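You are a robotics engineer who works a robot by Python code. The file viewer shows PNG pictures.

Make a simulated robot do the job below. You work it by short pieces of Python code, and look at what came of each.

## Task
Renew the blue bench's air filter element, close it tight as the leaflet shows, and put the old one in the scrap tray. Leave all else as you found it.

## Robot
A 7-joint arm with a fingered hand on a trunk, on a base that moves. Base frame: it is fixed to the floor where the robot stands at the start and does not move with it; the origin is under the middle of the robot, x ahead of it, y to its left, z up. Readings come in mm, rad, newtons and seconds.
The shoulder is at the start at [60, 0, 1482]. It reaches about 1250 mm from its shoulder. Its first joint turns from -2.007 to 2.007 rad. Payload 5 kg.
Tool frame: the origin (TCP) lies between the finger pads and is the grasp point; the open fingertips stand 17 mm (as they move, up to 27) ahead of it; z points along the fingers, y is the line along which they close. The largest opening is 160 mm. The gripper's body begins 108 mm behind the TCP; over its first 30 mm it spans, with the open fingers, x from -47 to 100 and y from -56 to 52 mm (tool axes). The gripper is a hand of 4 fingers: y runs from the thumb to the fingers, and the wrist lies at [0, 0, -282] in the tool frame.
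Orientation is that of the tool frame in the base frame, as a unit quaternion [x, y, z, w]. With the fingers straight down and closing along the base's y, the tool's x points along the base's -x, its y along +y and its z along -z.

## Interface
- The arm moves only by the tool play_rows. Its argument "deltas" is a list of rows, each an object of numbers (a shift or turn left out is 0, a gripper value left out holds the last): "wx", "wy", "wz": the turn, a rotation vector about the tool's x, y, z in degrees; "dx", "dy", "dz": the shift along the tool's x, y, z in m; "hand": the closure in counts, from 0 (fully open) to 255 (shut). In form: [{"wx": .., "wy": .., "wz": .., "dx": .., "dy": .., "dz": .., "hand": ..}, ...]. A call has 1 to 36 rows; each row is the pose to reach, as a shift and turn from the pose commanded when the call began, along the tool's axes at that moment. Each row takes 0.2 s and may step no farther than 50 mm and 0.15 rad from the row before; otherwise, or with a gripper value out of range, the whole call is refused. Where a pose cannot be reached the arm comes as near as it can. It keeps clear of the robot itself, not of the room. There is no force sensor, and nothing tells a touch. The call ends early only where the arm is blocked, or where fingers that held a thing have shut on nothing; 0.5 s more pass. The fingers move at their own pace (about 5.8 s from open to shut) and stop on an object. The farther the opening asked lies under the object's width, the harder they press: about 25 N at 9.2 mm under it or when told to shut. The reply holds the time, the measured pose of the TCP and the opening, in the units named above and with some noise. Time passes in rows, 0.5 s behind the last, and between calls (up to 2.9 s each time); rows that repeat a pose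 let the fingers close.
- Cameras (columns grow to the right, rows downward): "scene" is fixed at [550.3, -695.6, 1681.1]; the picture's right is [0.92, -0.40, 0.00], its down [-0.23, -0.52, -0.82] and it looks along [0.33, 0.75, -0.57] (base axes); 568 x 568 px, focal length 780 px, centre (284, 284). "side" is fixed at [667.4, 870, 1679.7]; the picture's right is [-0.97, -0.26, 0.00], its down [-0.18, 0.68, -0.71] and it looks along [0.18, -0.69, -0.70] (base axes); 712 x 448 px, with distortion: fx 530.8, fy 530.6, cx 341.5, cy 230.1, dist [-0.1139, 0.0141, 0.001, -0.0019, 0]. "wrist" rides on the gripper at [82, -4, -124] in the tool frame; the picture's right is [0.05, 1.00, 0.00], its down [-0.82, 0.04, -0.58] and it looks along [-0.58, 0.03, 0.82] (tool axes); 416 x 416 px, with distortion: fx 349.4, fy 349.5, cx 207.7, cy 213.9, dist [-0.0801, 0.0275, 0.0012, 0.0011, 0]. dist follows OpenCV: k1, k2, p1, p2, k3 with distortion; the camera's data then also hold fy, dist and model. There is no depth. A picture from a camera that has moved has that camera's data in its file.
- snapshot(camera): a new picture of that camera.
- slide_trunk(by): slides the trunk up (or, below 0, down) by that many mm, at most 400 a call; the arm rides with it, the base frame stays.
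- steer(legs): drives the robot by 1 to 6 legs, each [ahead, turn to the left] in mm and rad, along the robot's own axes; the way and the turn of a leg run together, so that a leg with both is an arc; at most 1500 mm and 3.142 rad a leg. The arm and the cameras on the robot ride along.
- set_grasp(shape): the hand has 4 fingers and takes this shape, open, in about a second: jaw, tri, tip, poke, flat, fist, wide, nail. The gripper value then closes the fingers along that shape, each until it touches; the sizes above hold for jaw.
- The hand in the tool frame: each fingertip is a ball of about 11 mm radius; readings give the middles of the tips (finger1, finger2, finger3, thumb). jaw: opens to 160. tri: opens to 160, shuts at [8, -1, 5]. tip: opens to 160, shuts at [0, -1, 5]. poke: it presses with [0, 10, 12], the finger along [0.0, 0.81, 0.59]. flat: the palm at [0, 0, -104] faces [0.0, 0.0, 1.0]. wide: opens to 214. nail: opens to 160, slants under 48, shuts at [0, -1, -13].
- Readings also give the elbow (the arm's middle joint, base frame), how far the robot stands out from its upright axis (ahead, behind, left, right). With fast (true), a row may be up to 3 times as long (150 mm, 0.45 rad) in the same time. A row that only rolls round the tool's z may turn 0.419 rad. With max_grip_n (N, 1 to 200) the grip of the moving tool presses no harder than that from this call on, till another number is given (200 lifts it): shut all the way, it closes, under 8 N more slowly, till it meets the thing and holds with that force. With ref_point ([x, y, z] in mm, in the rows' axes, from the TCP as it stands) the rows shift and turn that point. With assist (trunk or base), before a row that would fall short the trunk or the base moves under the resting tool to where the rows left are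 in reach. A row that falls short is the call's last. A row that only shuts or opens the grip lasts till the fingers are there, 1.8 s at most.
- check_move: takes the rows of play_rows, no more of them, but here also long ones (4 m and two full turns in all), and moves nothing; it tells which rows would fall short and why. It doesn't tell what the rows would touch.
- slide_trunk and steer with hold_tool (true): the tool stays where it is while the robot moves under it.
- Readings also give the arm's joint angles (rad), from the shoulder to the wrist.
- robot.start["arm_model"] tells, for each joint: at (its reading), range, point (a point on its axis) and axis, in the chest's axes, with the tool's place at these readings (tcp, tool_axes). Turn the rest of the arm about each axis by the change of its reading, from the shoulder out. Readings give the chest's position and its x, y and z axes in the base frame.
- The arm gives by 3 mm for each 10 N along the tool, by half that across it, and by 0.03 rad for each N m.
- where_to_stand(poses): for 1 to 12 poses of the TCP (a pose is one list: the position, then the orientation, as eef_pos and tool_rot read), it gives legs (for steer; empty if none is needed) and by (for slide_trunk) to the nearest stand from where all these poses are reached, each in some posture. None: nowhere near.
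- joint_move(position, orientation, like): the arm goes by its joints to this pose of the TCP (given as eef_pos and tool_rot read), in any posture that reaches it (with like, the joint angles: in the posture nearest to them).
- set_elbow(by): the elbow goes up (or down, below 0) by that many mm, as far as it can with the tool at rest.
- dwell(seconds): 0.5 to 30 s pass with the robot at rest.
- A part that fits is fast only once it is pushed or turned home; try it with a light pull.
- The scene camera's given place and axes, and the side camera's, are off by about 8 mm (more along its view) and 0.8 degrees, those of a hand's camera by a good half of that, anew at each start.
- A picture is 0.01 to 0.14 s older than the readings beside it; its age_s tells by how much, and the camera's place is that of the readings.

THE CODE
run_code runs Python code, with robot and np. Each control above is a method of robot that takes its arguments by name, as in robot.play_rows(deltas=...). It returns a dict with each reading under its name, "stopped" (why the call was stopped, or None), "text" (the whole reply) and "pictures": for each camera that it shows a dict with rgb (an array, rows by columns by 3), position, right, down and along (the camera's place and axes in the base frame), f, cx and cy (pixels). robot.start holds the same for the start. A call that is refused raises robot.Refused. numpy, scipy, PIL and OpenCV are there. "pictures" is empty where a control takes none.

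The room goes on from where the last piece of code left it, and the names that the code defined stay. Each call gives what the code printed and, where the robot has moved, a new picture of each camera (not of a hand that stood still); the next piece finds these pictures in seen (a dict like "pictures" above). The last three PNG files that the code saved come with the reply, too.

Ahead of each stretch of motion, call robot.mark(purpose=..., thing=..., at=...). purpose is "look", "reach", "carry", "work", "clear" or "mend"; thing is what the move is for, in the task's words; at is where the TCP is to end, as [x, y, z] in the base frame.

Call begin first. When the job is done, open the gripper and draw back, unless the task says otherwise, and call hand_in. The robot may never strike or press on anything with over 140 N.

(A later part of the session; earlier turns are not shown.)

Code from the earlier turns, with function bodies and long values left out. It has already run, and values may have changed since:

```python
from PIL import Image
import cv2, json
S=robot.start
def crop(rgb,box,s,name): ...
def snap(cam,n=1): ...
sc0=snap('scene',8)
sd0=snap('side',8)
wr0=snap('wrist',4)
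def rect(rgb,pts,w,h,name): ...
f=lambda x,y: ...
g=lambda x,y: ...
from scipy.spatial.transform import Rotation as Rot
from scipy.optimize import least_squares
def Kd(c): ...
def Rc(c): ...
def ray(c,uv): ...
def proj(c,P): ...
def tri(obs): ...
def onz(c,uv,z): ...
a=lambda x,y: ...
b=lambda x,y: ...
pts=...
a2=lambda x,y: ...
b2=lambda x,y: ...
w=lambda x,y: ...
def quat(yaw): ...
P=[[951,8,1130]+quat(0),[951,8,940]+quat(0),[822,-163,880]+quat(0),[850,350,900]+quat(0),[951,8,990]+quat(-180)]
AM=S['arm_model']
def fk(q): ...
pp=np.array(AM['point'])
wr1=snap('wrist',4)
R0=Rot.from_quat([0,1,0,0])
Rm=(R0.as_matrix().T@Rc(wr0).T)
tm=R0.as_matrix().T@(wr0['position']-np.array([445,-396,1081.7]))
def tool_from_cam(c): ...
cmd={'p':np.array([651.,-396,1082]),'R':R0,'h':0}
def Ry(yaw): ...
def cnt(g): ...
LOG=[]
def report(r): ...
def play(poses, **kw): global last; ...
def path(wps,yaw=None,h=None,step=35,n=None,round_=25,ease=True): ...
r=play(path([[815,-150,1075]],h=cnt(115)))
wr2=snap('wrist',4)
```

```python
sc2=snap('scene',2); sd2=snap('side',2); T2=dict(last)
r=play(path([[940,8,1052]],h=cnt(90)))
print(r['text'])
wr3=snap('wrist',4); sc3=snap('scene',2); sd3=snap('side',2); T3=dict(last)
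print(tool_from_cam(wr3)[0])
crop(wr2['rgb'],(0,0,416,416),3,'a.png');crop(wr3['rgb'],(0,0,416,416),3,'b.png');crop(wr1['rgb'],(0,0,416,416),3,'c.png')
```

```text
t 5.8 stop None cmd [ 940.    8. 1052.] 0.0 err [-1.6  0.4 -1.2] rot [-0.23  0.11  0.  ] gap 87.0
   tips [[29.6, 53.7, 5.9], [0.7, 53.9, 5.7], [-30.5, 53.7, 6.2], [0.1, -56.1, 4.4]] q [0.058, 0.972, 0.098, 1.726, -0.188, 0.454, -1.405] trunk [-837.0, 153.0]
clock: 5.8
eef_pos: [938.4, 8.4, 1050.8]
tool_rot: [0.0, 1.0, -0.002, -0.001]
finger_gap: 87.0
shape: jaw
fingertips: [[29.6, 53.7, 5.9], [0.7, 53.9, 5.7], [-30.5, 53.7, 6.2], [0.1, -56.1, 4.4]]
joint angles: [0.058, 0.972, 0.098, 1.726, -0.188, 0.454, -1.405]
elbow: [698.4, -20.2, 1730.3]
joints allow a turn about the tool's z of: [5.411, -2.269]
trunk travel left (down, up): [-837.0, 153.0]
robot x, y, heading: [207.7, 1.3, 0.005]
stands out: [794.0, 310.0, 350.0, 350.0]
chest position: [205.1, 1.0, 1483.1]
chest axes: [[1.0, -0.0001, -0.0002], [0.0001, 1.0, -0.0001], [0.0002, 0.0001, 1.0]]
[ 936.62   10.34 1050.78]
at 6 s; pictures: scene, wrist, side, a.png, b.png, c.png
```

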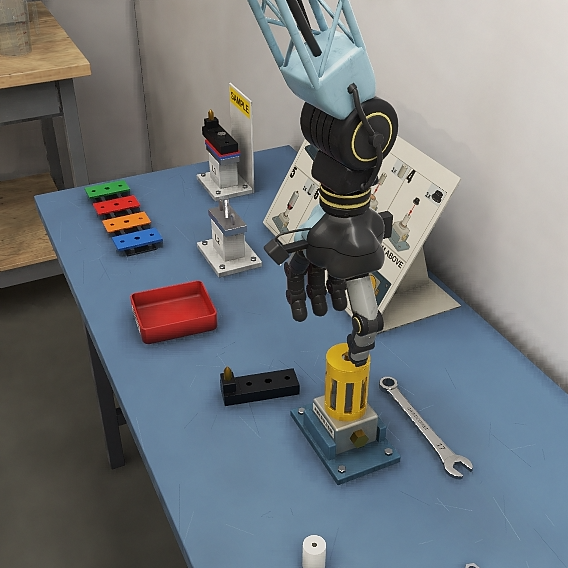

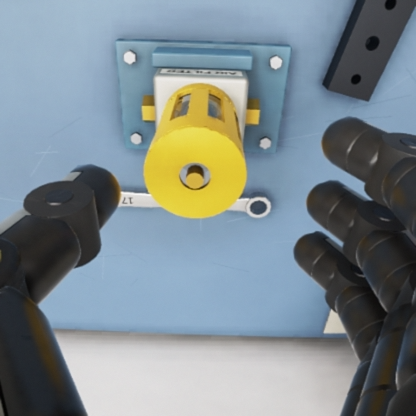

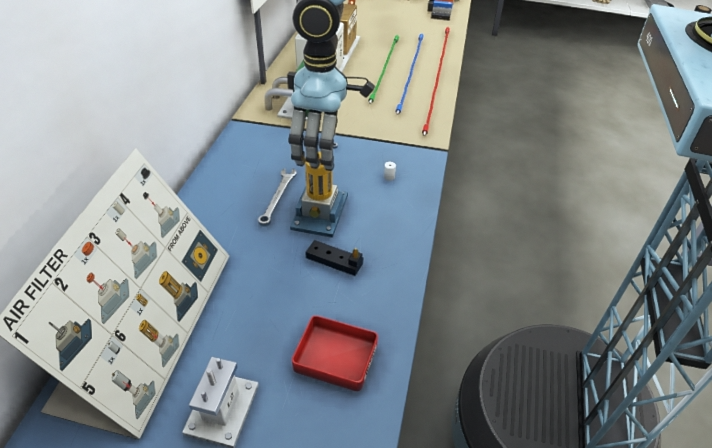

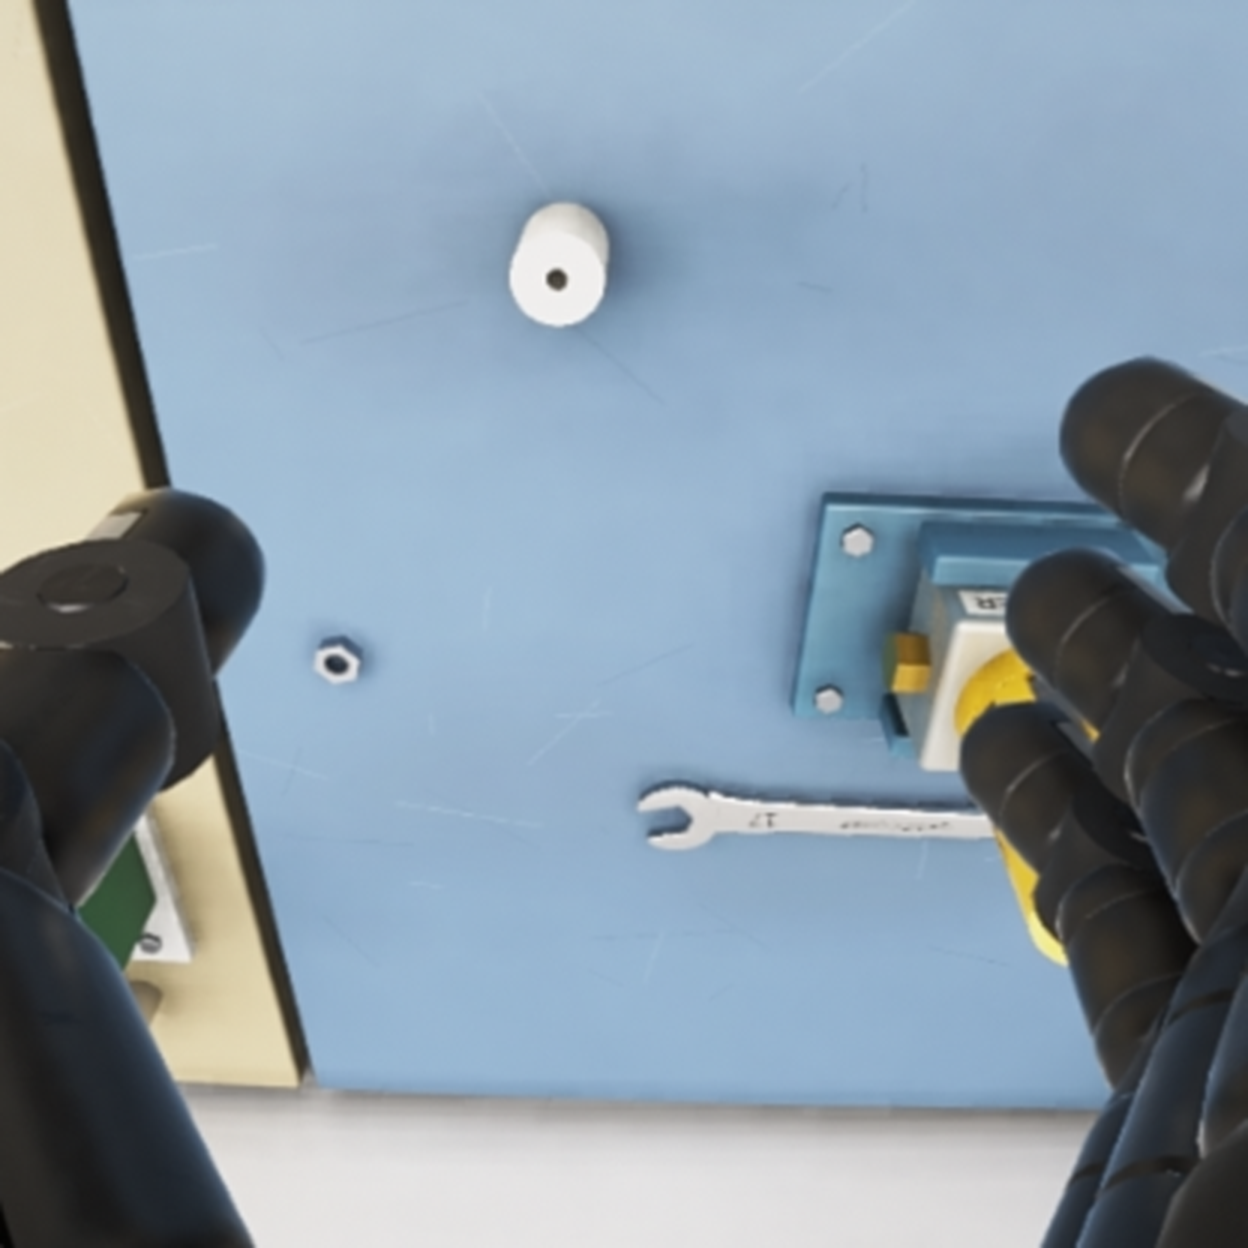

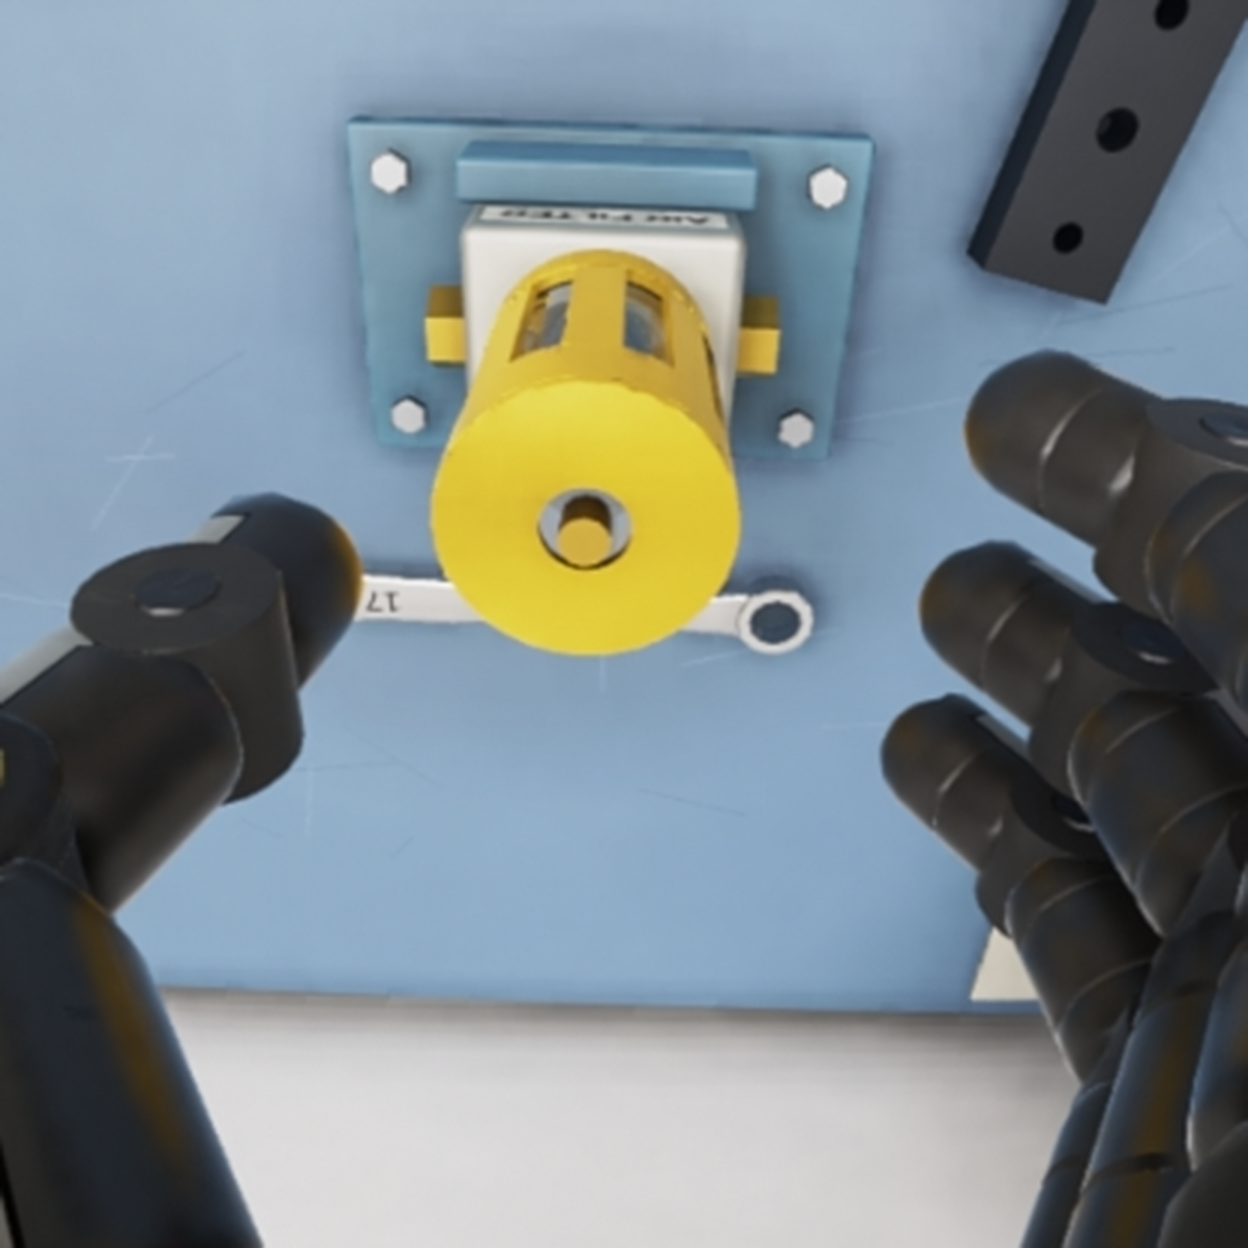

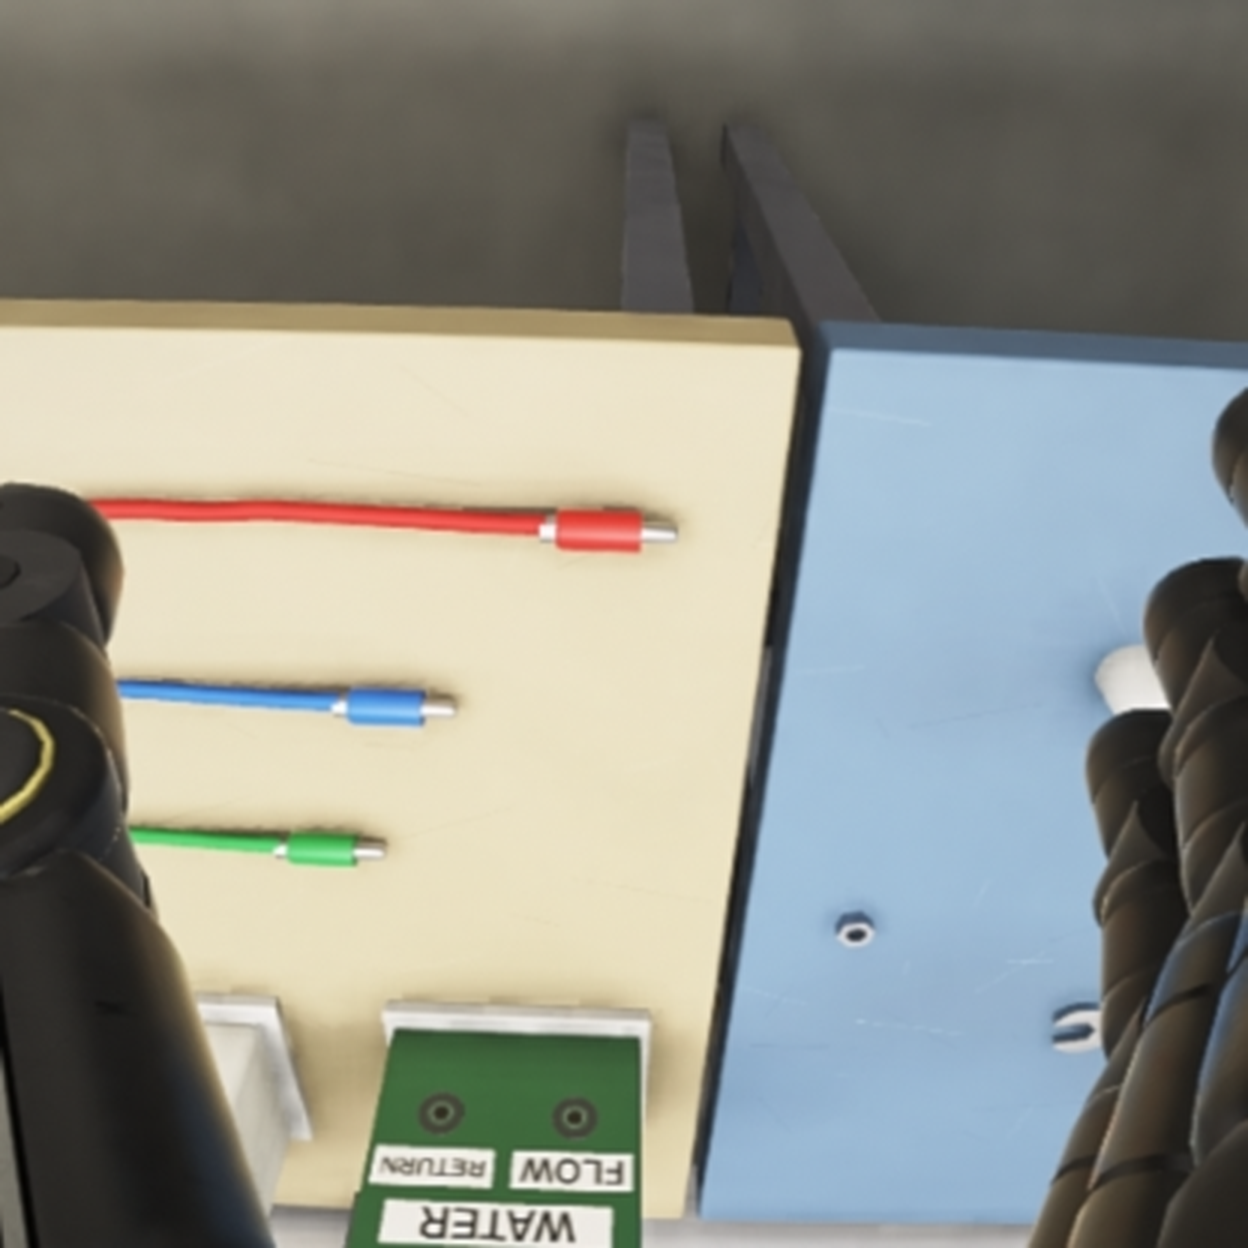

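```python
from scipy.ndimage import map_coordinates, gaussian_filter
def samp(img,uv): 
    uv=np.atleast_2d(uv); return map_coordinates(img,[uv[:,1]-.5,uv[:,0]-.5],order=1,mode='nearest')
def radial_edges(img,c,r0,r1,angs,sign=1):
    out=[]
    for A in np.radians(angs):
        rr=np.arange(r0,r1,.1);d=np.array([np.cos(A),np.sin(A)]);v=samp(img,np.array(c)+rr[:,None]*d)
        g=np.gradient(gaussian_filter(v,6)); g=np.abs(g) if sign==0 else sign*g
        out.append(np.array(c)+rr[np.argmax(g)]*d)
    return np.array(out)
def overlay(rgb,box,s,sets,name,gamma=1):
    im=Image.fromarray((255*(np.clip(rgb,0,255)/255)**gamma).astype(np.uint8)).crop(box); im=np.array(im.resize((int(im.width*s),int(im.height*s)),Image.BICUBIC))
    cols=[(255,0,0),(0,255,0),(255,0,255),(0,255,255),(255,128,0),(0,0,255)]
    for i,P in enumerate(sets):
        for u,v in np.atleast_2d(P): cv2.circle(im,(int((u-box[0])*s),int((v-box[1])*s)),1,cols[i%6],-1)
    Image.fromarray(im).save(name)
t3=lambda x,y:(x/3,y/3)
views={'w0':(wr0,np.array([445,-396,1081.7]),R0),'w1':(wr1,np.array([650.5,-396,1082]),R0),
'w2':(wr2,np.array(T2['eef_pos']),Rot.from_quat(T2['tool_rot'])),'w3':(wr3,np.array(T3['eef_pos']),Rot.from_quat(T3['tool_rot']))}
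for T in (S,T2,T3): print('fk',fk(T['joint angles'])[0]+np.array(T['chest position']),T['eef_pos'])
obs=[]
for k,(p,q) in pts.items():
    if k!='nut': obs.append(('sc',k,p,.5))
    if k not in('boltNear-y',): obs.append(('sd',k,q,.5))
obs+=[('w0','elem',w(662,569),.4),('w0','nut',w(282,755),.5),('w1','nut',t3(855,933),.4),('w2','nut',t3(336,663),.4),('w2','elem',t3(557,279),.4),
('w2','boltNear-y',t3(858,541),.4),('w3','boltNear-y',t3(388,173),.4),('w3','bolt+y',t3(828,188),.4),
('w2','bfar-y',t3(829,700),.4),('w3','bfar-y',t3(408,416),.4),('sc','bfar-y',a(592,630),.5),('w3','bfar+y',t3(796,430),.4),('sd','bfar+y',b(365,647),.5),
('w3','ring',t3(775,622),.4),('w3','blackhole',t3(1068,237),.4),('w3','nip',t3(584,541),.4),('w3','guardtop',t3(585,529),.4),
('w3','plate corner -x-y',t3(349,124),.7),('w2','plate corner -x-y',t3(827,504),.7),('w3','plate corner -x+y',t3(873,141),.7),
('w3','bh2',t3(1117,129),.4),('sc','bh2',a2(791,603),.5),('sd','bh2',b(585,857),.5),('w3','bh3',t3(1171,12),.5),('sc','bh3',a2(695,619),.5),('sd','bh3',b(675,890),.5),
('w0','tc',w(219,150),.7),('w1','tc',t3(831,348),.7),('sd','tc',(448.5,151.5),1),('w1','tc2',t3(701,1216),1),('w2','tc2',t3(315,1087),1),
('w2','x1',t3(584,714),.7),('w3','x1',t3(139,458),.7),('w1','x1',t3(1033,962),1),('sc','x1',a(868,899),.7),
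('w2','pc+x-y',t3(796,716),.8),('w3','pc+x-y',t3(378,444),.8),('sc','pc+x-y',a(654,660),.7),('w3','pc+x+y',t3(828,459),.8),('sd','pc+x+y',b(317,678),.7)]
tipobs=[]
def addtips(v,T,cs):
    im=views[v][0]['rgb'][:,:,2]
    for i,c,r_,angs in cs:
        E=radial_edges(im,t3(*c),r_/3-5,r_/3+5,angs); tipobs.append((v,np.array(T['fingertips'][i]),E))
addtips('w3',T3,[(0,(1046,432),80,np.arange(140,280,15)),(1,(984,606),64,np.arange(140,280,15)),(2,(936,753),55,np.arange(140,270,15)),(3,(290,570),72,np.arange(-70,-5,10))])
addtips('w2',T2,[(0,(1142,438),80,np.arange(150,280,15)),(3,(192,566),72,np.arange(-70,30,10))])
def mkcam(c,pos,Rcw):
    d={k:v for k,v in c.items()}; d['position']=pos; d['right'],d['down'],d['along']=Rcw.T; return d
tm0=np.array([82.,-4,-124])
def BA(extra=None):
    global Rm1,tm1,SC,SD,PT,VC
    names=sorted({o[1] for o in obs}); vs=list(views)
    base={'sc':sc0,'sd':sd0,**{k:v[0] for k,v in views.items()}}
    P0=np.array([tri([(base[o[0]],o[2]) for o in obs if o[1]==n])[0] for n in names])
    nv=len(vs)
    def unpack(x):
        tm_=tm0+x[0:3];Rm_=Rot.from_rotvec(x[3:6],degrees=True).as_matrix()@Rm
        C={'sc':mkcam(sc0,sc0['position']+x[6:9],Rot.from_rotvec(x[9:12],degrees=True).as_matrix()@Rc(sc0).T),
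           'sd':mkcam(sd0,sd0['position']+x[12:15],Rot.from_rotvec(x[15:18],degrees=True).as_matrix()@Rc(sd0).T)}
        for i,k in enumerate(vs):
            c,p,R=views[k];d=x[19+6*i:25+6*i];Rt=(Rot.from_rotvec(d[3:],degrees=True)*R).as_matrix()
            C[k]=mkcam(c,p+d[:3]+Rt@tm_,Rt@Rm_)
        return tm_,Rm_,C,dict(zip(names,P0+x[19+6*nv:].reshape(-1,3)))
    def res(x,show=False):
        tm_,Rm_,C,P=unpack(x)
        r=[x[0:3]/4,x[3:6]/.5,x[6:9]/8,x[9:12]/.7,x[12:15]/8,x[15:18]/.7,x[18:19]/.4]
        for i in range(nv): d=x[19+6*i:25+6*i]; r+=[d[:3]/.6,d[3:]/.1]
        for v,n,uv,s in obs:
            e=(proj(C[v],P[n])[0]-uv); r.append(e/s)
            if show and np.abs(e/s).max()>1.8: print(v,n,e)
        ct=mkcam(wr0,tm_,Rm_)
        for v,tp,E in tipobs:
            K,d=Kd(wr0);pn=cv2.undistortPoints(E[:,None,:],K,d)[:,0];V=np.c_[pn,np.ones(len(pn))]@Rm_.T;V/=np.linalg.norm(V,axis=1)[:,None]
            e=np.linalg.norm(np.cross(V,tp-tm_),axis=1)-(11.8+x[18]); r.append(e/1.5)
            if show: print('tip',v,tp,e.round(1))
        if extra: r.append(np.array(extra(P)))
        return np.concatenate(r)
    s=least_squares(res,np.zeros(19+6*nv+3*len(names)),loss='soft_l1',f_scale=2)
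    res(s.x,True); print(s.cost,s.x[:19]); print(s.x[19:19+6*nv].reshape(-1,6))
    tm1,Rm1,VC,PT=unpack(s.x);SC=VC['sc'];SD=VC['sd']
    for k,v in PT.items(): print(k,v)
ex=lambda P:[(P['tc'][2]-P['x1'][2])/1,(P['tc2'][2]-P['x1'][2])/1]+[(P[k][2]-P['bolt+y'][2])/.3 for k in('boltNear-y','bfar-y','bfar+y')]+list((P['nip'][:2]-sum(P[k][:2] for k in('boltNear-y','bfar-y','bfar+y','bolt+y'))/4)/.4)+list((P['nip'][:2]-P['guardtop'][:2])/.3)
BA(ex)
overlay(wr3['rgb'],(0,0,416,416),3,[t[2] for t in tipobs[:4]]+[proj(mkcam(wr0,tm1,Rm1),T3['fingertips'])],'a.png')
```

```text
fk [ 445.09 -397.53 1082.03] [445.0, -395.6, 1081.5]
fk [ 814.76 -148.09 1073.18] [814.5, -149.9, 1073.4]
fk [ 938.49   11.17 1051.51] [938.4, 8.4, 1050.8]
tip w3 [29.6 53.7  5.9] [-1.  -0.3 -0.   0.4  0.4  0.4  0.2 -0.2 -0.3 -0.5]
tip w3 [ 0.7 53.9  5.7] [ 0.3  0.7  0.7  0.8  0.6  0.3 -0.1 -0.5 -1.1 -1.1]
tip w3 [-30.5  53.7   6.2] [-0.3  0.2  0.3  0.5  0.3  0.2 -0.1 -0.3 -0.8]
tip w3 [  0.1 -56.1   4.4] [0.5 0.4 0.5 0.3 0.3 0.3 0.3]
tip w2 [29.6 67.7  7.3] [-0.6 -0.2 -0.  -0.   0.  -0.2 -0.5 -0.9 -0.9]
tip w2 [ -0.3 -69.7   3. ] [ 1.2  1.   0.7  0.5  0.2  0.1 -0.1 -0.4 -0.8 -0.9]
12.593720855359983 [ 3.14 -3.59 -3.49  0.64 -0.01 -0.13 -0.73 -2.77 -6.9  -0.17  0.04 -0.01  1.81  1.56  5.05 -0.33  0.2   0.04  0.04]
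[[ 0.06  0.11  0.06  0.01 -0.    0.01]
 [-0.07 -0.23 -0.03 -0.03 -0.01 -0.04]
 [ 0.5  -0.02  0.02 -0.   -0.01 -0.  ]
 [-0.49  0.14 -0.04  0.03  0.02 -0.01]]
bfar+y [985.62  59.34 867.37]
bfar-y [988.03 -64.2  867.42]
bh2 [890.31 133.59 870.77]
bh3 [861.35 139.4  870.22]
blackhole [919.73 128.   870.93]
bolt+y [911.94  57.97 867.39]
boltNear-y [914.51 -65.78 867.4 ]
elem [ 819.98 -175.9   888.51]
guardtop [ 950.16   -3.1  1003.37]
headcorner -x+y [917.44  29.32 911.79]
headcorner -x-y [919.3  -37.5  911.63]
nip [ 950.05   -3.08 1008.42]
nut [ 989.21 -265.79  857.85]
pc+x+y [997.5   72.32 861.87]
pc+x-y [1001.08  -75.81  861.92]
plate corner -x+y [899.44  69.78 861.65]
plate corner -x-y [903.01 -77.69 861.51]
ring [1062.59   63.33  862.64]
tc [ 687.3  -328.27  851.21]
tc2 [1311.29 -314.95  851.59]
x1 [1015.01 -163.22  851.46]
at 6 s; pictures: a.png
```

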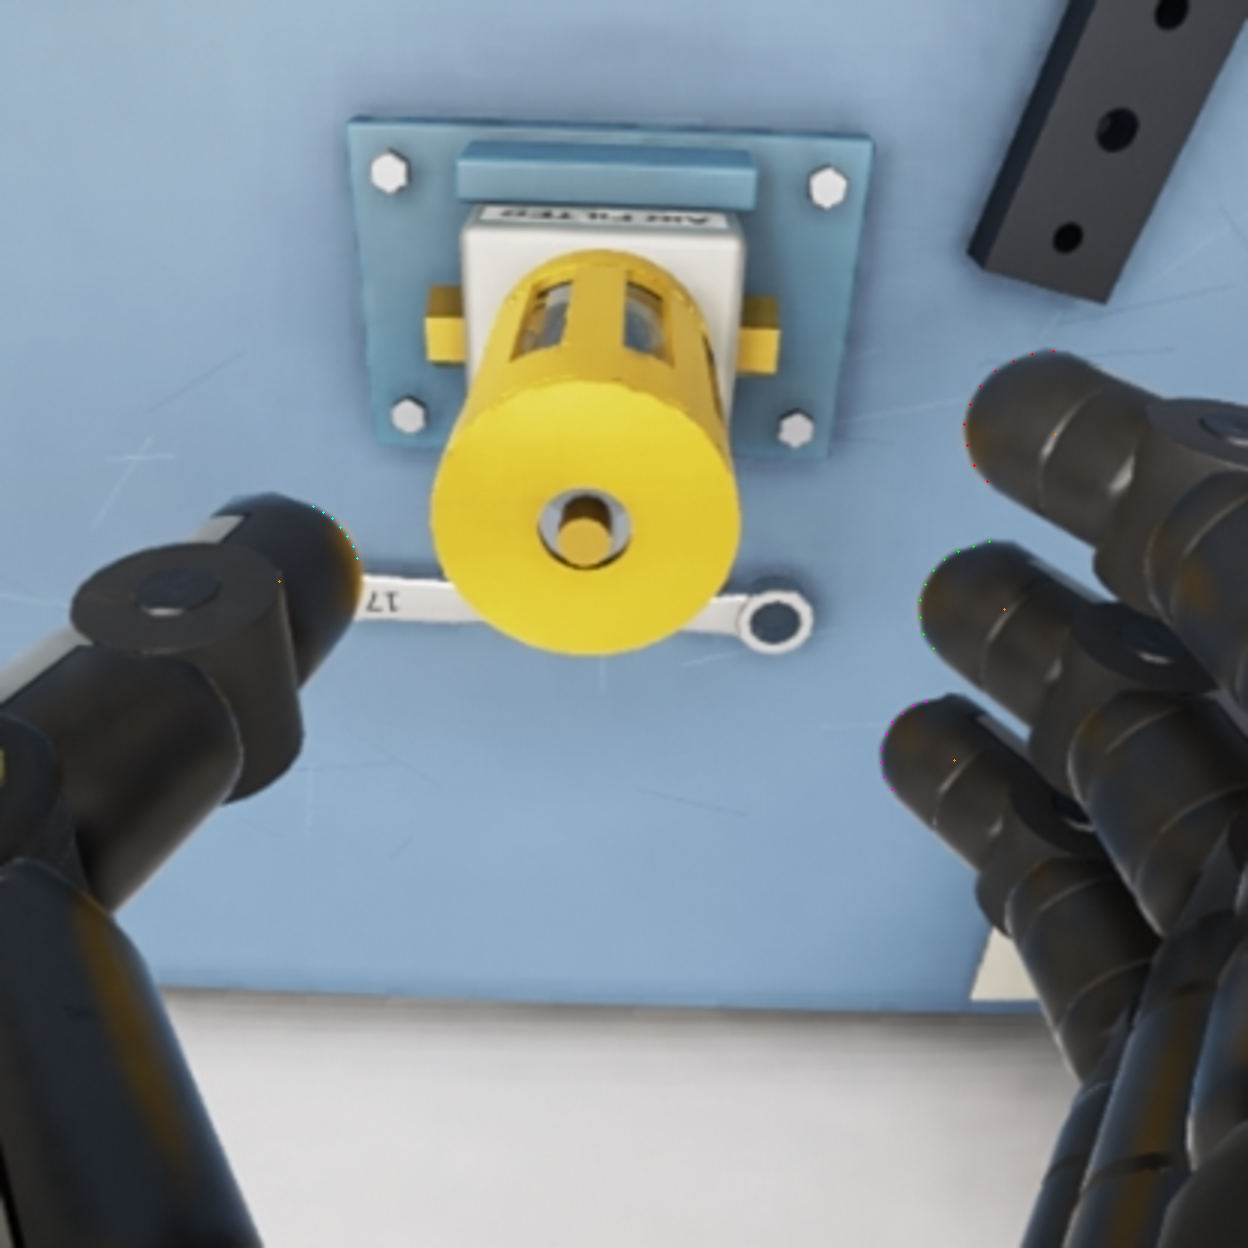

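```python
AX=np.array([950.1,-3.1]); ZT=851.4
def wcam(n=3):
    c=snap('wrist',n); R=Rot.from_quat(last['tool_rot']).as_matrix(); p=np.array(last['eef_pos'])
    d=mkcam(c,p+R@tm1,R@Rm1); d['T']={k:v for k,v in last.items() if k!='pictures'}; d['cmd']=dict(cmd); d['raw']=c; return d
def circfit(P):
    A=np.c_[2*P[:,:2],np.ones(len(P))];s=np.linalg.lstsq(A,(P[:,:2]**2).sum(1),rcond=None)[0]
    s=least_squares(lambda x:np.linalg.norm(P[:,:2]-x[:2],axis=1)-x[2],[s[0],s[1],np.sqrt(s[2]+s[0]**2+s[1]**2)],loss='soft_l1',f_scale=.2); return s.x,np.abs(s.fun).mean()
E=radial_edges(wr3['rgb'][:,:,2],t3(586,520),40,56,np.arange(-20,200,10))
print(circfit(np.array([onz(VC['w3'],e,1003.4) for e in E])))
robot.mark(purpose='reach',thing='yellow guard of the air filter',at=[951,-2,997])
r=play(path([[951,-2.3,1030],[951,-2.3,997]],h=cnt(76),step=14))
w4=wcam()
E=radial_edges(w4['rgb'][:,:,2],proj(w4,[*AX,1003.4])[0],50,80,np.arange(20,160,10))
print(circfit(np.array([onz(w4,e,1003.4) for e in E])))
def ring(c,r,z,n=60): A=np.linspace(0,2*np.pi,n,endpoint=False); return np.c_[c[0]+r*np.cos(A),c[1]+r*np.sin(A),np.full(n,z)]
overlay(w4['rgb'],(0,0,416,416),3,[E,proj(w4,ring(AX,29.5,1003.4))],'a.png')
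```

```text
(array([950.05,  -3.01,  29.  ]), np.float64(0.21227323141840496))
t 7.2 stop None cmd [951.   -2.3 997. ] 0.0 err [-1.5  0.4 -1.7] rot [-0.11  0.11  0.  ] gap 75.2
   tips [[29.6, 48.3, 6.0], [0.0, 48.2, 6.0], [-30.0, 48.6, 6.5], [-0.4, -50.2, 3.8]] q [0.073, 1.079, 0.094, 1.651, -0.202, 0.422, -1.414] trunk [-837.0, 153.0]
(array([950.78,  -1.41,  27.91]), np.float64(0.3734197281977791))
at 7 s; pictures: scene, wrist, side, a.png
```

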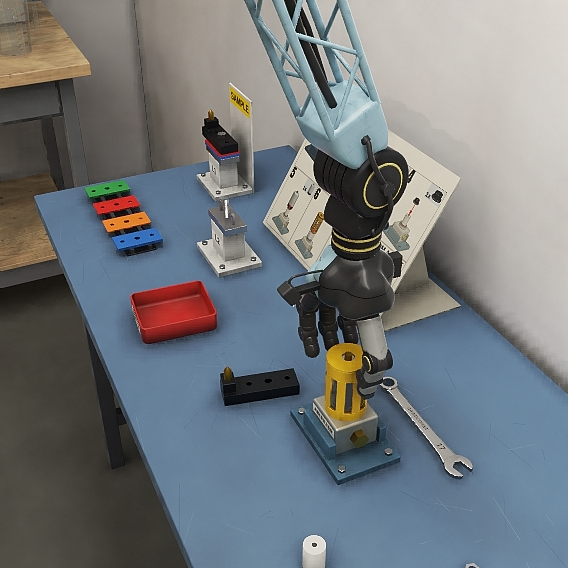

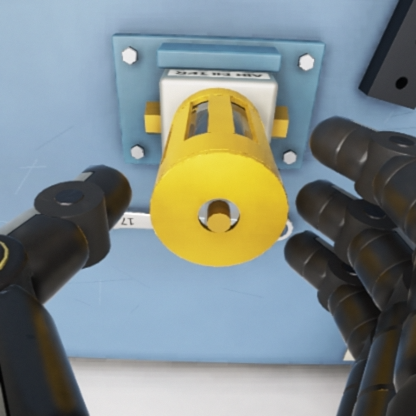

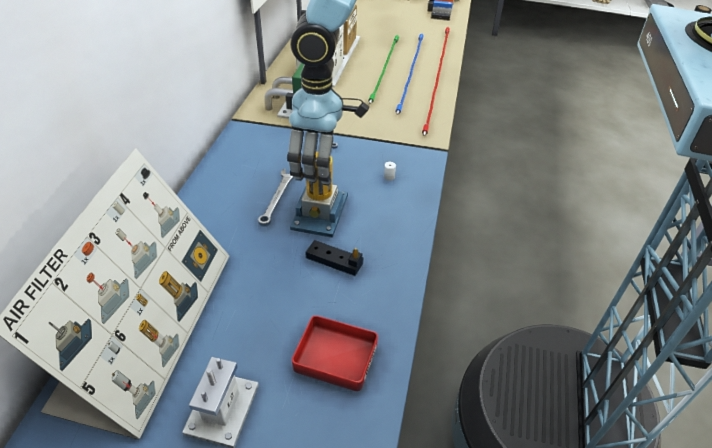

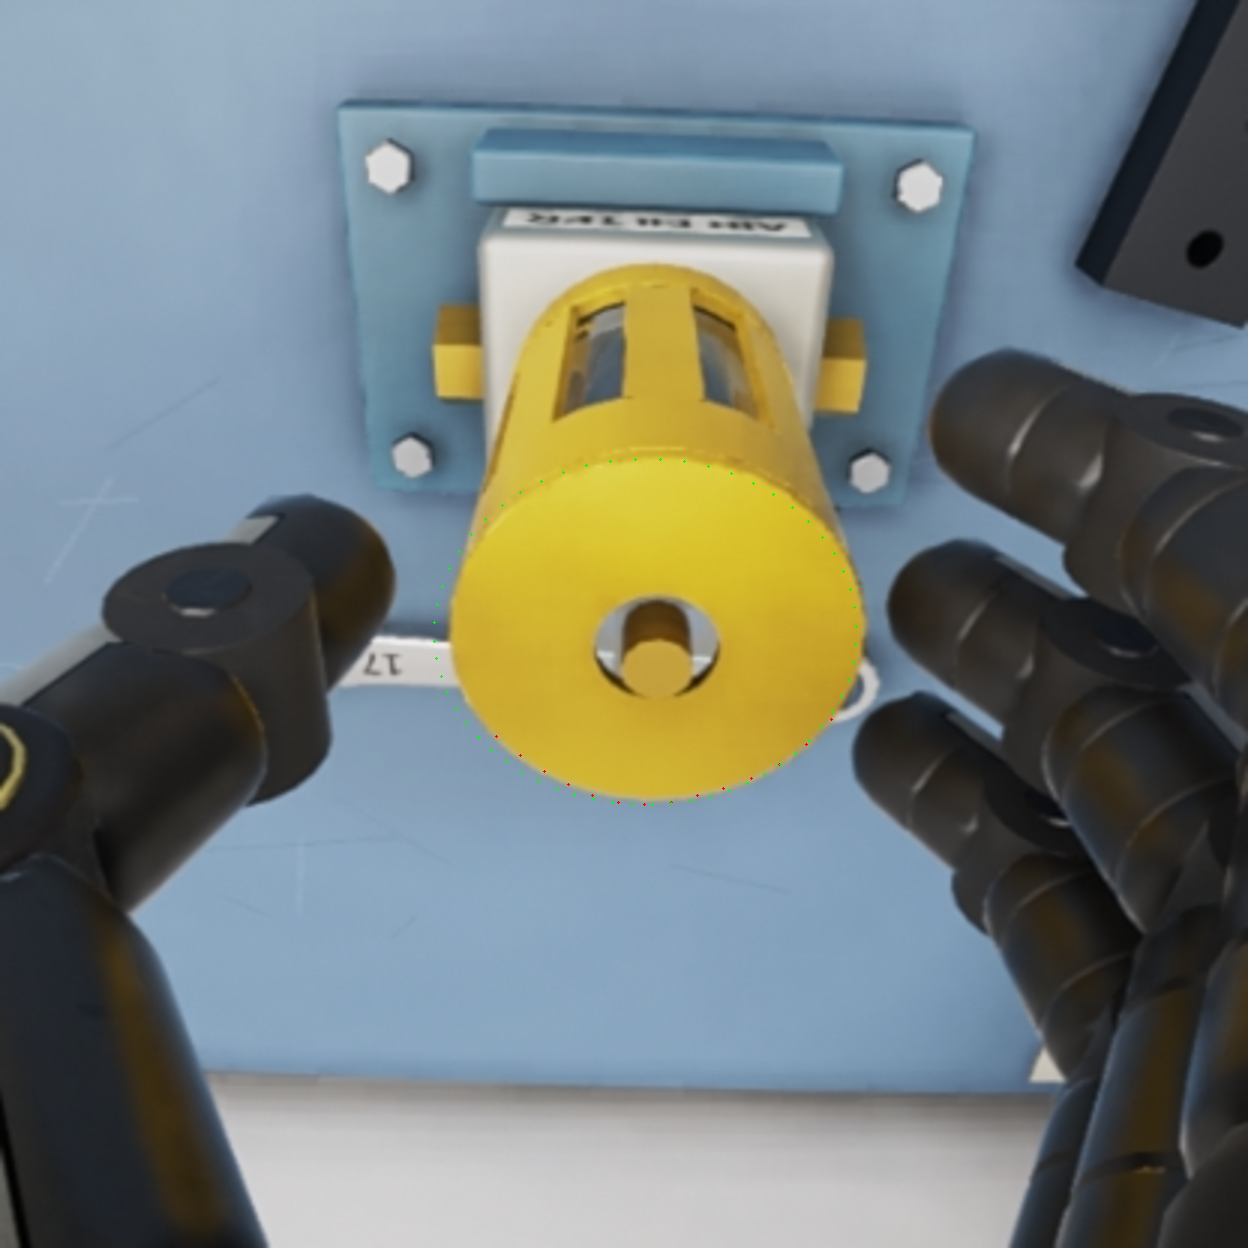

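```python
from scipy.ndimage import label as cclabel
BOLTS=['boltNear-y','bolt+y','bfar-y','bfar+y']
def boltuv(c,name):
    uv=proj(c,PT[name])[0]; im=c['rgb'][:,:,0]; u,v=int(uv[0]),int(uv[1]); h=16
    if u<h or v<h or u>416-h or v>416-h: return None
    pt=im[v-h:v+h,u-h:u+h]; top=np.median(pt[h-2:h+3,h-2:h+3])
    if top<140: return None
    up=cv2.resize(pt,None,fx=4,fy=4,interpolation=cv2.INTER_CUBIC)
    L,n=cclabel(up>top*.8); m=L==L[4*h,4*h]
    if L[4*h,4*h]==0 or m[0].any() or m[-1].any() or m[:,0].any() or m[:,-1].any(): return None
    ex_=cv2.contourArea(np.float32(proj(c,ring(PT[name],5.2,PT[name][2]))))
    if not .8<m.sum()/16/ex_<1.2: return None
    yy,xx=np.nonzero(m); return np.array([u-h+(xx.mean()+.5)/4,v-h+(yy.mean()+.5)/4])
def locate(c,pr=True):
    T=c['T'];p=np.array(T['eef_pos']);R=Rot.from_quat(T['tool_rot'])
    O=[(n,boltuv(c,n)) for n in BOLTS];O=[o for o in O if o[1] is not None]
    def cam(d):
        Rt=(Rot.from_rotvec(d[3:],degrees=True)*R).as_matrix(); return mkcam(c,p+d[:3]+Rt@tm1,Rt@Rm1)
    s=least_squares(lambda d:np.concatenate([d[:3]/.8,d[3:]/.08]+[(proj(cam(d),PT[n])[0]-uv)/.2 for n,uv in O]),np.zeros(6))
    d=cam(s.x);d['tcp']=p+s.x[:3];d['R']=Rot.from_rotvec(s.x[3:],degrees=True)*R
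    if pr: print('  locate',len(O),'tcp',d['tcp'],'-cmd',d['tcp']-c['cmd']['p'],'d',s.x,'cost',round(s.cost,1))
    return d
def addview(k,c):
    views[k]=(c,np.array(c['T']['eef_pos']),Rot.from_quat(c['T']['tool_rot']))
    for n in BOLTS:
        uv=boltuv(c,n)
        if uv is not None: obs.append((k,n,tuple(uv),.25))
print([boltuv(w4,n) for n in BOLTS]); locate(w4)
addview('w4',w4); obs+=[('w4','nip',t3(656,669),.4),('w4','guardtop',t3(657,649),.5),('w4','blackhole',t3(1204,248),.4),('w4','x1',t3(104,501),.7)]
addtips('w4',w4['T'],[(0,(1010,430),80,np.arange(140,280,15)),(1,(952,604),64,np.arange(140,280,15)),(2,(908,751),55,np.arange(140,190,15)),(3,(324,572),72,np.arange(-70,20,10))])
r=play([(cmd['p'],0,255)],max_grip_n=20)
w5=locate(wcam())
```

```text
[array([129.15,  56.01]), array([306.79,  62.53]), array([137.14, 152.74]), array([289.96, 157.93])]
  locate 4 tcp [949.63  -3.2  996.29] -cmd [-1.37 -0.9  -0.71] d [ 0.13 -1.3   0.99 -0.01  0.01 -0.04] cost 3.2
t 10.2 stop None cmd [951.   -2.3 997. ] 0 err [-1.7  0.3 -1.9] rot [0.23 0.11 0.  ] gap 44.4
   tips [[29.8, 23.2, 6.3], [-0.2, 40.2, 5.9], [-31.0, 24.7, 5.3], [0.1, -36.8, 4.0]] q [0.075, 1.079, 0.094, 1.653, -0.202, 0.421, -1.414] trunk [-837.0, 153.0]
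  locate 3 tcp [949.88  -4.04 995.6 ] -cmd [-1.12 -1.74 -1.4 ] d [ 0.58 -2.04  0.5  -0.05 -0.01 -0.01] cost 4.0
at 10 s; pictures: scene, wrist, side
```

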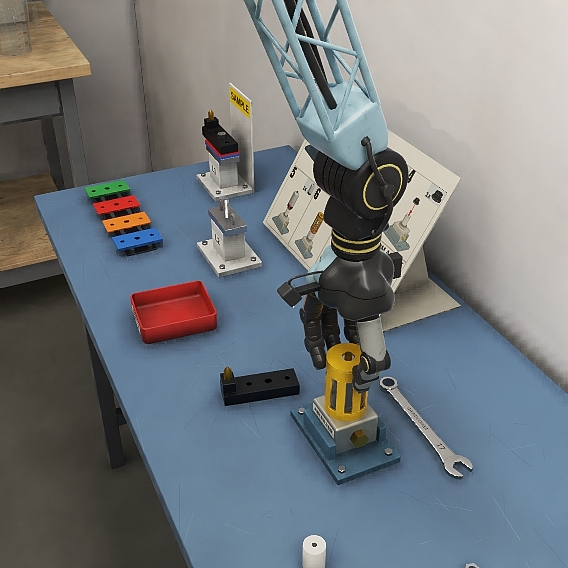

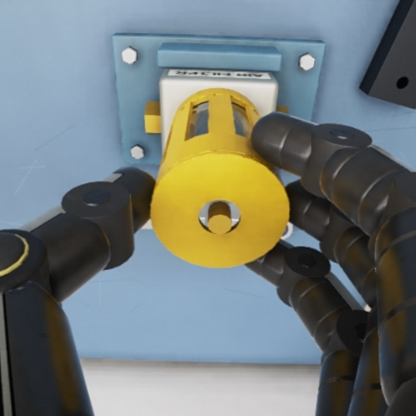

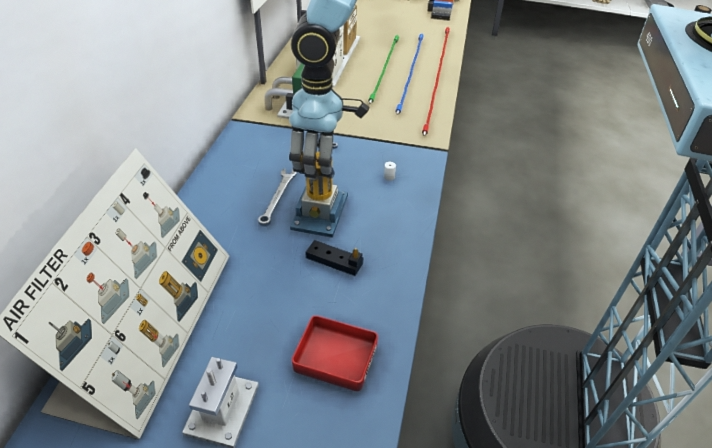

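```python
G0=cmd['p'].copy()
robot.mark(purpose='work',thing='yellow guard (lift off)',at=list(G0+[0,0,5]))
r=play(path([G0+[0,0,5]],n=3))
w6=locate(wcam())
def side(ims,box,s,name,gamma=1):
    o=[np.array(Image.fromarray((255*(np.clip(i,0,255)/255)**gamma).astype(np.uint8)).crop(box).resize((int((box[2]-box[0])*s),int((box[3]-box[1])*s)),Image.BICUBIC)) for i in ims]
    Image.fromarray(np.hstack(o)).save(name)
side([w5['rgb'],w6['rgb']],(110,30,330,290),3.5,'a.png')
s6=snap('scene',3)
side([sc0['rgb'],s6['rgb']],(300,330,400,460),7,'b.png')
```

```text
t 11.2 stop None cmd [ 951.    -2.3 1002. ] 0.0 err [ 0.9  0.7 -0.5] rot [0.11 0.11 0.11] gap 44.6
   tips [[29.8, 23.2, 6.3], [-0.2, 40.2, 5.9], [-31.0, 24.7, 5.3], [0.1, -36.8, 4.0]] q [0.065, 1.066, 0.082, 1.655, -0.175, 0.426, -1.436] trunk [-837.0, 153.0]
  locate 3 tcp [ 951.04   -4.23 1001.86] -cmd [ 0.04 -1.93 -0.14] d [-0.86 -2.63  0.36 -0.05  0.02 -0.06] cost 7.1
at 11 s; pictures: scene, wrist, side, a.png, b.png
```

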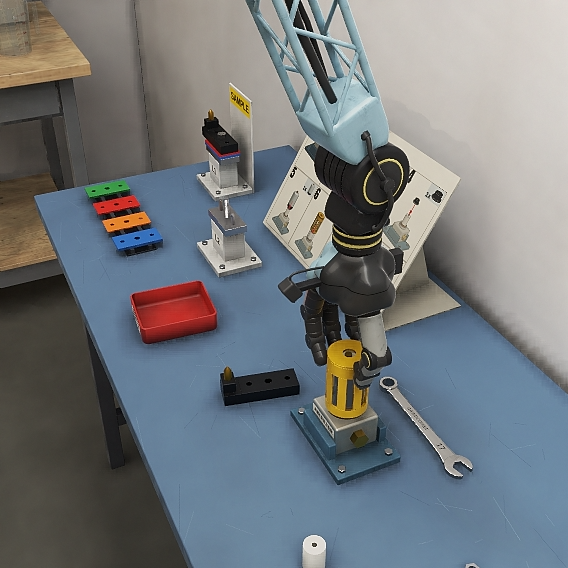

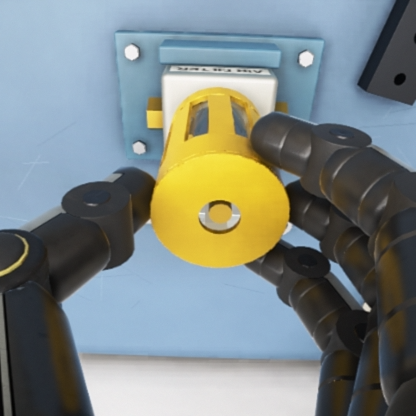

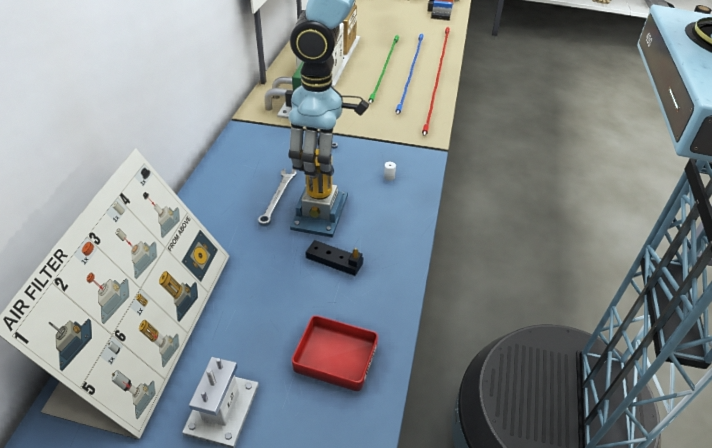

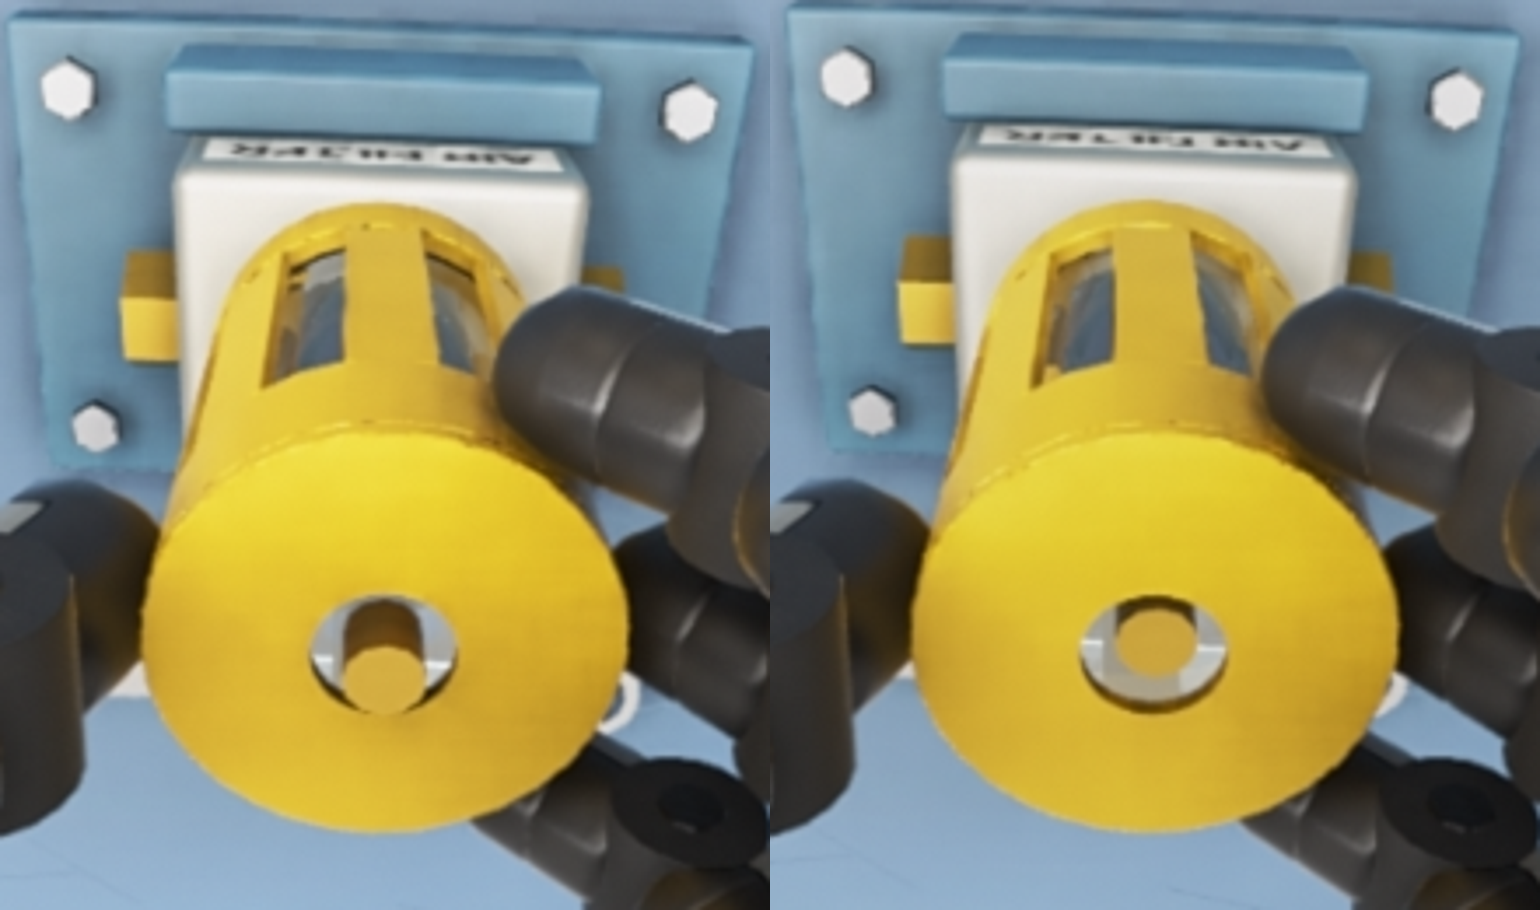

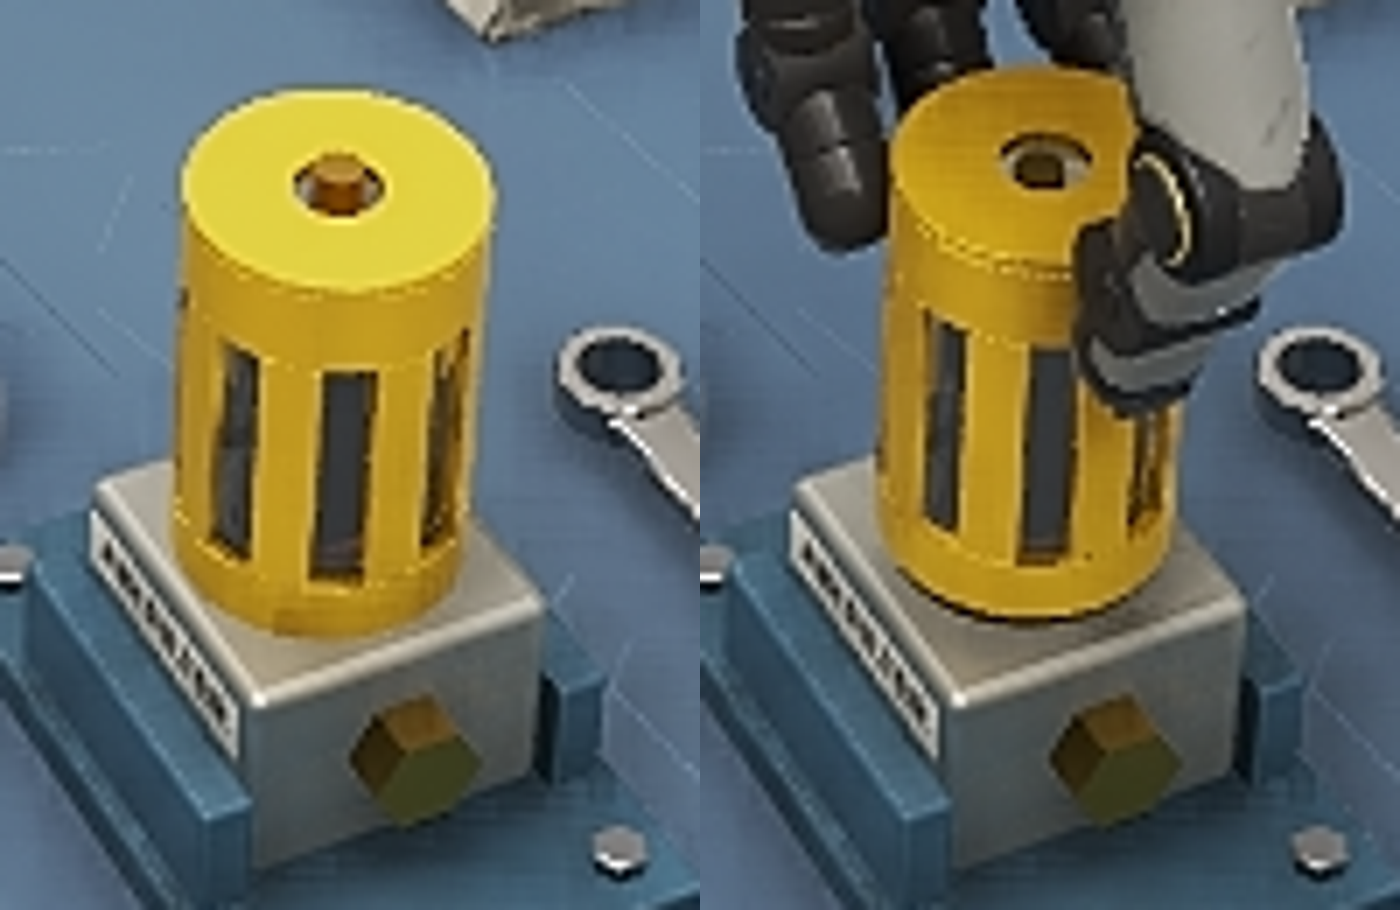

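```python
addview('w5',w5); addview('w6',w6)
import io,contextlib
buf=io.StringIO()
with contextlib.redirect_stdout(buf): BA(ex)
print('\n'.join(l for l in buf.getvalue().split('\n') if not l.startswith('tip')))
AX=PT['nip'][:2].copy()
overlay(sc0['rgb'],(300,330,400,460),9,[proj(SC,ring(AX,28.3,PT['guardtop'][2])),proj(SC,ring(AX,28.3,913))],'a.png')
overlay(w4['rgb'],(100,30,330,290),5,[proj(VC['w4'],ring(AX,28.3,PT['guardtop'][2])),proj(VC['w4'],ring(AX,28.3,913))],'b.png')
```

```text
25.148575977974616 [ 2.96 -3.9  -3.65  0.6   0.05 -0.25 -0.04 -3.43 -4.86 -0.21  0.07  0.1   0.17  4.12  7.06 -0.28  0.25  0.15 -0.03]
[[ 0.01 -0.01 -0.01 -0.    0.01 -0.01]
 [-0.02 -0.26 -0.06 -0.04 -0.   -0.04]
 [ 0.48  0.5  -0.02  0.06 -0.01  0.02]
 [-0.38  1.63 -0.44  0.04  0.03  0.02]
 [ 0.07  0.08  0.57  0.05 -0.03 -0.01]
 [ 0.55 -0.49  0.06 -0.04 -0.04  0.02]
 [-0.76 -1.06 -0.08 -0.05  0.04 -0.04]]
bfar+y [985.72  61.19 866.25]
bfar-y [988.49 -62.58 866.27]
bh2 [889.96 135.4  869.79]
bh3 [860.91 141.16 869.26]
blackhole [919.46 129.75 869.69]
bolt+y [911.81  59.67 866.27]
boltNear-y [914.72 -64.38 866.27]
elem [ 820.03 -175.09  887.67]
guardtop [ 950.32   -1.47 1002.99]
headcorner -x+y [917.41  30.93 910.9 ]
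headcorner -x-y [919.42 -36.02 910.72]
nip [ 950.22   -1.53 1007.94]
nut [ 989.86 -264.72  856.62]
pc+x+y [997.53  74.25 860.82]
pc+x-y [1001.56  -74.21  860.68]
plate corner -x+y [899.27  71.46 860.6 ]
plate corner -x-y [903.19 -76.35 860.39]
ring [1062.86   65.4   861.43]
tc [ 687.74 -327.72  849.35]
tc2 [1313.64 -313.32  849.45]
x1 [1015.95 -161.33  849.31]
at 11 s; pictures: a.png, b.png
```

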